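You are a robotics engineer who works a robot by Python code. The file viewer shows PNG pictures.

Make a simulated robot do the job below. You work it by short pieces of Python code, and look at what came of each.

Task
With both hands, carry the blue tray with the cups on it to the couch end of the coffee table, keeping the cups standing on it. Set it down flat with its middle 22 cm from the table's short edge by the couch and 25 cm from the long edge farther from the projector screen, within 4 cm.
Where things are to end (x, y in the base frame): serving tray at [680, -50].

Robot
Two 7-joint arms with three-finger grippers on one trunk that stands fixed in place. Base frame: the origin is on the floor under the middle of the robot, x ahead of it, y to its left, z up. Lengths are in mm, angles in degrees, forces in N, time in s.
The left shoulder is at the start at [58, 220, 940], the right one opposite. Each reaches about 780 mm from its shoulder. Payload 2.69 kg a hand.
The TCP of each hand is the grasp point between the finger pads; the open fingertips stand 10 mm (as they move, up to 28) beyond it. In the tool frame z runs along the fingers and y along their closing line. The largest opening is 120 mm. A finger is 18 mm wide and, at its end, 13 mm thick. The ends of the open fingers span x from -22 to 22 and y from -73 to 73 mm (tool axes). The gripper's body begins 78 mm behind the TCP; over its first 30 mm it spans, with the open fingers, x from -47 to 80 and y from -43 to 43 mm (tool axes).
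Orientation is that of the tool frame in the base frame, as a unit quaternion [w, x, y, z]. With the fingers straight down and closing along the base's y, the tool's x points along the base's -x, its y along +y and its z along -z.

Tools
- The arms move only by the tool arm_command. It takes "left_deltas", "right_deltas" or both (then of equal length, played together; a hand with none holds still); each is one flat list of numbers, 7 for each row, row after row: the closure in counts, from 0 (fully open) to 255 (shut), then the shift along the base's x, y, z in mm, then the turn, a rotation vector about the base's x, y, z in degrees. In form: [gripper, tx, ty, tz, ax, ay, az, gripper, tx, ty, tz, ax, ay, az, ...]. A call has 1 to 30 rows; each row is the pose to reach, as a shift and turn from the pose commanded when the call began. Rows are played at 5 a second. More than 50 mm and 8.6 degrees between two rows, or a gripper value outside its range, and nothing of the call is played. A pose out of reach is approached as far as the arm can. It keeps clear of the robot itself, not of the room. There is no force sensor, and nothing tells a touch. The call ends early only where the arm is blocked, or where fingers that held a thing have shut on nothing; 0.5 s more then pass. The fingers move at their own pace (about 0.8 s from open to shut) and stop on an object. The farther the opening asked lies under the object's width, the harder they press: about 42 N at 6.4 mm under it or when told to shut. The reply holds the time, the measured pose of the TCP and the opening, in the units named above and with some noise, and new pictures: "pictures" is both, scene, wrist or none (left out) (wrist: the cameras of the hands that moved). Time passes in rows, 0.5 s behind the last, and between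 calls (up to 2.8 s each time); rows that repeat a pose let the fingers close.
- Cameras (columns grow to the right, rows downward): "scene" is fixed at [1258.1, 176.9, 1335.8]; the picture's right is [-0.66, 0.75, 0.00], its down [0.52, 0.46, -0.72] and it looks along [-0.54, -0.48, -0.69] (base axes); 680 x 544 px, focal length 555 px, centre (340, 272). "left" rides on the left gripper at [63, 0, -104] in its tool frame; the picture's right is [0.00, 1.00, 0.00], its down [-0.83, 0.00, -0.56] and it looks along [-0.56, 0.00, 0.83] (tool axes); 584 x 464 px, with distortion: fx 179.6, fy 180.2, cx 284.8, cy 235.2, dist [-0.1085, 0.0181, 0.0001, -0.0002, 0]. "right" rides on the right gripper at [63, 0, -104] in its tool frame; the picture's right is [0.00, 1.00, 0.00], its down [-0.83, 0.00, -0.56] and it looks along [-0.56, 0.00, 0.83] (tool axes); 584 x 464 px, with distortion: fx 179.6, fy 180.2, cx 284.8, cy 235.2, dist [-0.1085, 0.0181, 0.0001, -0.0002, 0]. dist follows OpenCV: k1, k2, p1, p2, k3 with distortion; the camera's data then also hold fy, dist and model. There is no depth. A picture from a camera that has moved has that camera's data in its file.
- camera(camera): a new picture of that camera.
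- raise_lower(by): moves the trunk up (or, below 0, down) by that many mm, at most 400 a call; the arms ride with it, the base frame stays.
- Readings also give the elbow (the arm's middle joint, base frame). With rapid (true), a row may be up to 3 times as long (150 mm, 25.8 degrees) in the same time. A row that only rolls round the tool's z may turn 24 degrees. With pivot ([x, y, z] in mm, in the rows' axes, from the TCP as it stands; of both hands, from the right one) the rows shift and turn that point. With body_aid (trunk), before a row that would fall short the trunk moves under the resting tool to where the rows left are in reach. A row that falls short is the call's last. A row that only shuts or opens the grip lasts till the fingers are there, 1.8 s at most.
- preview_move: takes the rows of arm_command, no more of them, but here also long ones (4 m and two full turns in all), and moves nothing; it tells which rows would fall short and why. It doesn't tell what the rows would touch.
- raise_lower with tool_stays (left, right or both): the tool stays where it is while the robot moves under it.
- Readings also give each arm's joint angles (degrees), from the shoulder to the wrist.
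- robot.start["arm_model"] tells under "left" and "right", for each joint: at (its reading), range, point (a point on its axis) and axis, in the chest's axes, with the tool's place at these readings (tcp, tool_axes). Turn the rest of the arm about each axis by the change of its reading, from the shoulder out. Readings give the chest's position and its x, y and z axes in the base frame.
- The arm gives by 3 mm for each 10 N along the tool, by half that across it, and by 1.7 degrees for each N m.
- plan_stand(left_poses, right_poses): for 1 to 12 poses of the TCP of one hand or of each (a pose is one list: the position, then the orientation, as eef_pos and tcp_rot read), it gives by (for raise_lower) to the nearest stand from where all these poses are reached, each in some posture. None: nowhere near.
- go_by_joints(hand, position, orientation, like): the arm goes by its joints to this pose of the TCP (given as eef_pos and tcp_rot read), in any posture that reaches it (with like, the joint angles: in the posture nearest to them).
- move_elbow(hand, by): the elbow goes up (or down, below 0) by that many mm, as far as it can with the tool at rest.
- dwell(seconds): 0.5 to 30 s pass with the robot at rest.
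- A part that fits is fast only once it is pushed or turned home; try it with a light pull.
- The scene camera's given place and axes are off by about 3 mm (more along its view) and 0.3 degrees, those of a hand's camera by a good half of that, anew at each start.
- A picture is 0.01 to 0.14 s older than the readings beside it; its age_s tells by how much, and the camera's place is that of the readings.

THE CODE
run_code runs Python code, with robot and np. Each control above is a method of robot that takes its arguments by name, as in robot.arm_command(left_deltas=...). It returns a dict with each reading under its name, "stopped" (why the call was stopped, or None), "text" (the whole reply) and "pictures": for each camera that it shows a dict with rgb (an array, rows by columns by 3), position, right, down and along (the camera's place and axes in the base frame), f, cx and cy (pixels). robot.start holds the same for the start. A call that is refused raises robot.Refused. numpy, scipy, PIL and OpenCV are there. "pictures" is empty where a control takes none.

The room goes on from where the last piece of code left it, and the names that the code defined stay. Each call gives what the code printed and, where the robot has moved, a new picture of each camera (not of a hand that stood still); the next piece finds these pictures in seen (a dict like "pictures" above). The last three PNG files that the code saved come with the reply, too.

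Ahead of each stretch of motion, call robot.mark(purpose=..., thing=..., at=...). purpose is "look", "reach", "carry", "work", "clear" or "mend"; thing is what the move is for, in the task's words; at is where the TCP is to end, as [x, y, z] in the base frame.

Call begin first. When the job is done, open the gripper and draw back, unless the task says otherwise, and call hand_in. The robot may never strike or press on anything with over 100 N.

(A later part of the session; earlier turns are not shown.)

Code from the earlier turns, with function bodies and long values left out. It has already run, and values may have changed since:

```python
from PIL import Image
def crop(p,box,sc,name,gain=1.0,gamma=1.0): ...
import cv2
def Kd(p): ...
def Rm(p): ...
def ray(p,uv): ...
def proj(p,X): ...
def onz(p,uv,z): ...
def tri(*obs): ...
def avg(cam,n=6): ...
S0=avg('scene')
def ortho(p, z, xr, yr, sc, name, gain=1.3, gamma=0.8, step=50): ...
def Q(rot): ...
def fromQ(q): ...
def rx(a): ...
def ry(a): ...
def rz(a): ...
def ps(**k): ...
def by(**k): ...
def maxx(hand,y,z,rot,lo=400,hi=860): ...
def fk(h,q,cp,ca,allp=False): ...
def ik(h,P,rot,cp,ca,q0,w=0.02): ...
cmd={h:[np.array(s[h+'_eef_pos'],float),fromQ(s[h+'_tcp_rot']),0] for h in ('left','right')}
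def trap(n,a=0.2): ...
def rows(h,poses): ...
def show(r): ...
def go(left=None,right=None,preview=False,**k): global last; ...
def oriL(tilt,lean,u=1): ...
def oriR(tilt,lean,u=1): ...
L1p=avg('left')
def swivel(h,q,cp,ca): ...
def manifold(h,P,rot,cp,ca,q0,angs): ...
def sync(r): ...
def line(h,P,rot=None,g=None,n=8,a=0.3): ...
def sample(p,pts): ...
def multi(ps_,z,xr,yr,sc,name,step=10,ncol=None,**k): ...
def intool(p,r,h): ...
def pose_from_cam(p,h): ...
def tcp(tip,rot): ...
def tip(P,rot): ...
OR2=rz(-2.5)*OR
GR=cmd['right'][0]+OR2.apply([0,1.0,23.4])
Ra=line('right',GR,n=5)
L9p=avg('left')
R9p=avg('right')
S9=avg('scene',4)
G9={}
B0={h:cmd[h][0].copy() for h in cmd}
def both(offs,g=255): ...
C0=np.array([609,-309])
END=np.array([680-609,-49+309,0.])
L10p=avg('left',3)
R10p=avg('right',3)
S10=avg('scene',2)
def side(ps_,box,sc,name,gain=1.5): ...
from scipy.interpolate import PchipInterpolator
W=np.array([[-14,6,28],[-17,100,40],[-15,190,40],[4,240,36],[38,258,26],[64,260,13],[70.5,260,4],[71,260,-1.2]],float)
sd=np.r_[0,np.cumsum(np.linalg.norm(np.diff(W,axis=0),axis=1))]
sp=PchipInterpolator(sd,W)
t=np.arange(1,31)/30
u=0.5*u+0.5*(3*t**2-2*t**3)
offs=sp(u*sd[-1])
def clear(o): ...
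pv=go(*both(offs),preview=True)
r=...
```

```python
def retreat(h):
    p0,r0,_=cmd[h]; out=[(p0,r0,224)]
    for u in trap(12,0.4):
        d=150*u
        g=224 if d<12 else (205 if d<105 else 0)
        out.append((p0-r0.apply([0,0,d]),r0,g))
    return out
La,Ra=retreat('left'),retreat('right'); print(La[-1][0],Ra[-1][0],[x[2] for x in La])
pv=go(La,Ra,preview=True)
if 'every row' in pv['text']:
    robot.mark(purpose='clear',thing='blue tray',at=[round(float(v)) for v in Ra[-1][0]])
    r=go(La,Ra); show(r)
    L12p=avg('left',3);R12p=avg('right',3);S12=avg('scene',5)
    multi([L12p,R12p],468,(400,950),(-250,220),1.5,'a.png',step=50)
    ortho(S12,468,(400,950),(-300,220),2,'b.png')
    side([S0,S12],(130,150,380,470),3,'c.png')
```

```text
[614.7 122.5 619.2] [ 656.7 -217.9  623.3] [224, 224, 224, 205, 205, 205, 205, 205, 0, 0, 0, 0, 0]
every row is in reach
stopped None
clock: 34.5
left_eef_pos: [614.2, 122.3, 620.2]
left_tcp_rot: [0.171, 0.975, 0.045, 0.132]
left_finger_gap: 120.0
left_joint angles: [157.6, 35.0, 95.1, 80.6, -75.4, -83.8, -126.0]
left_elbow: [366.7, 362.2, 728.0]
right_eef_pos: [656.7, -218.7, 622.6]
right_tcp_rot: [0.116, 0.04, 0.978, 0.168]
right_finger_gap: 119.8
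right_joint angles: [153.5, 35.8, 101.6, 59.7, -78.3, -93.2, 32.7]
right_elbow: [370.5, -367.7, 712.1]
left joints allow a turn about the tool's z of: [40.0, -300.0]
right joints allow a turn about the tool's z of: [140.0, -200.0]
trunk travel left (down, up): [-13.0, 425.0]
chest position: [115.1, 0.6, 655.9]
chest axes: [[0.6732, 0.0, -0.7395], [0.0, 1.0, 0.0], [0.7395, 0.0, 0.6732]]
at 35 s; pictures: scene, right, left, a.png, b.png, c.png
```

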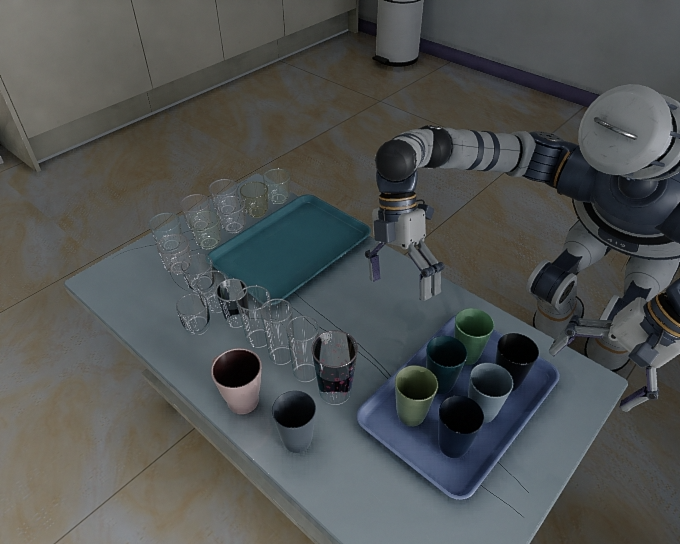

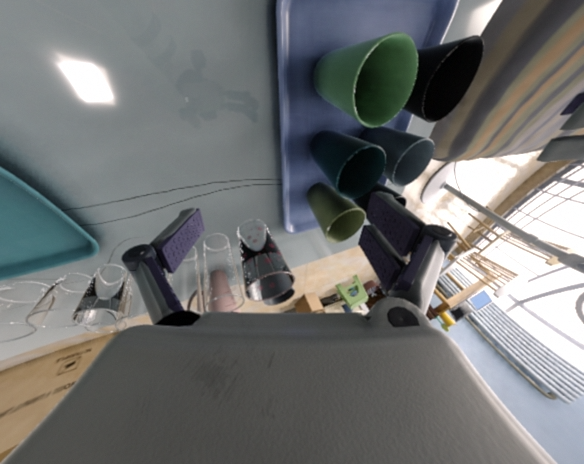

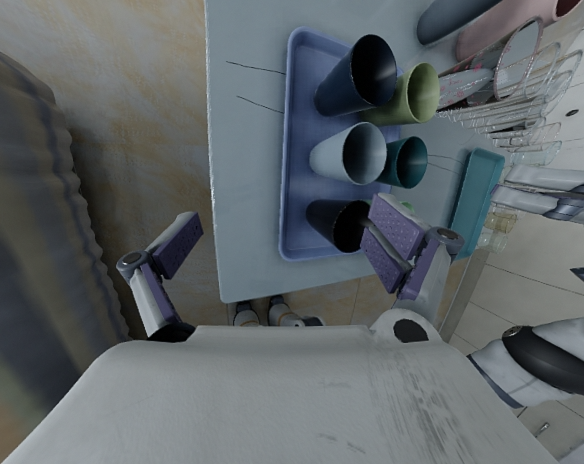

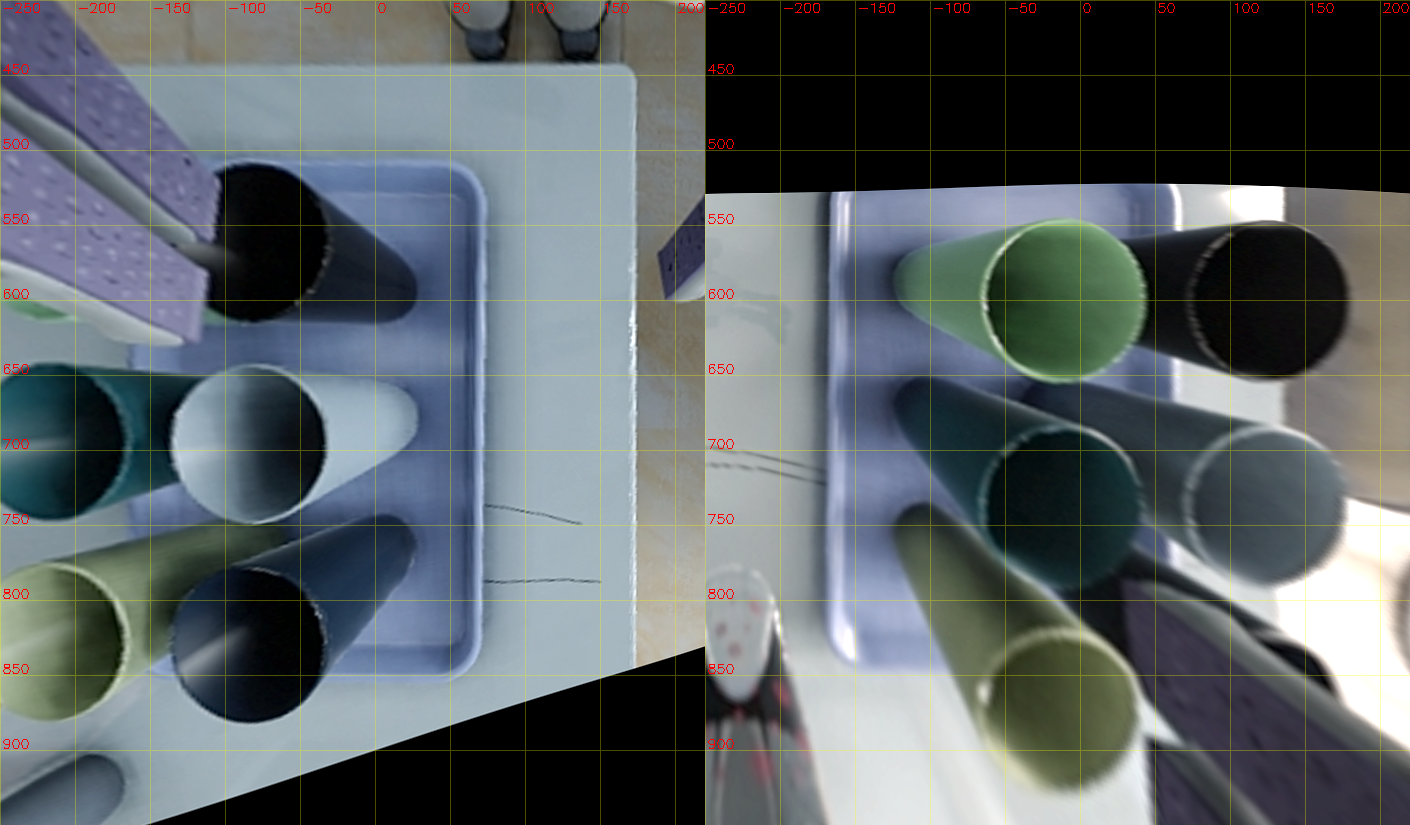

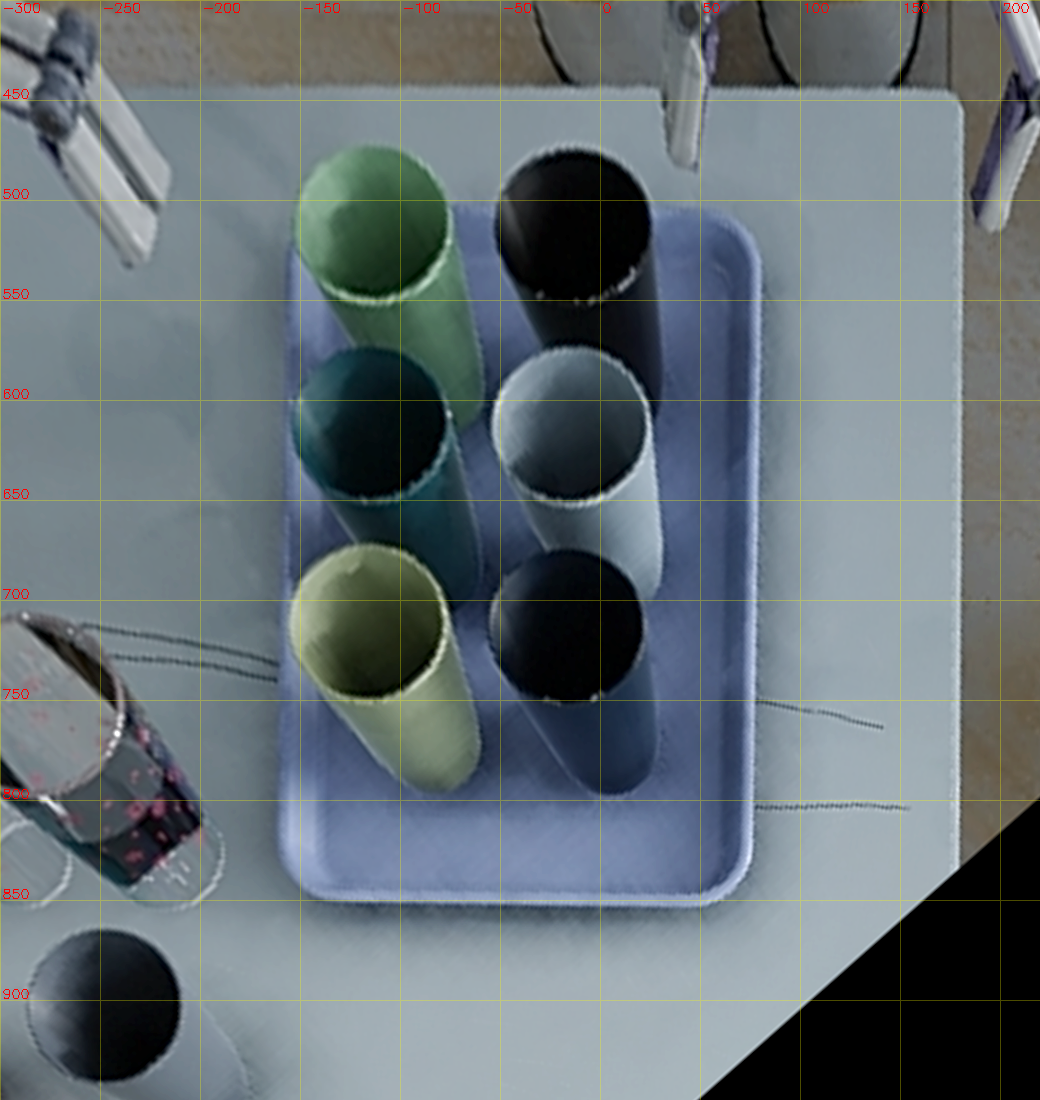

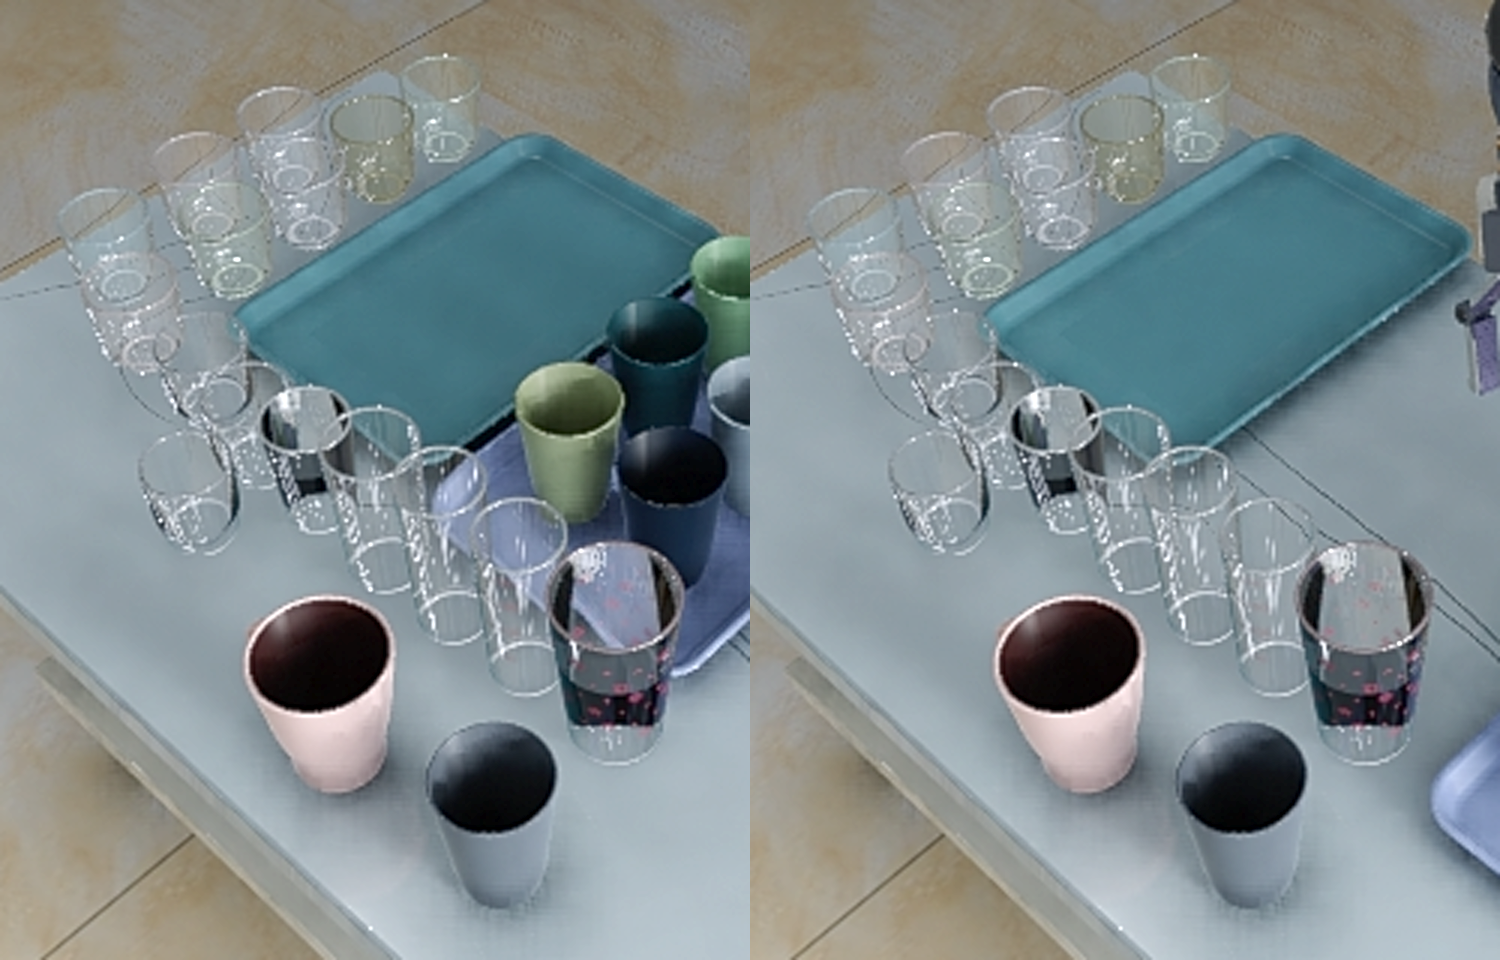

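Request:
hand_in()

```text
Handed in.
```

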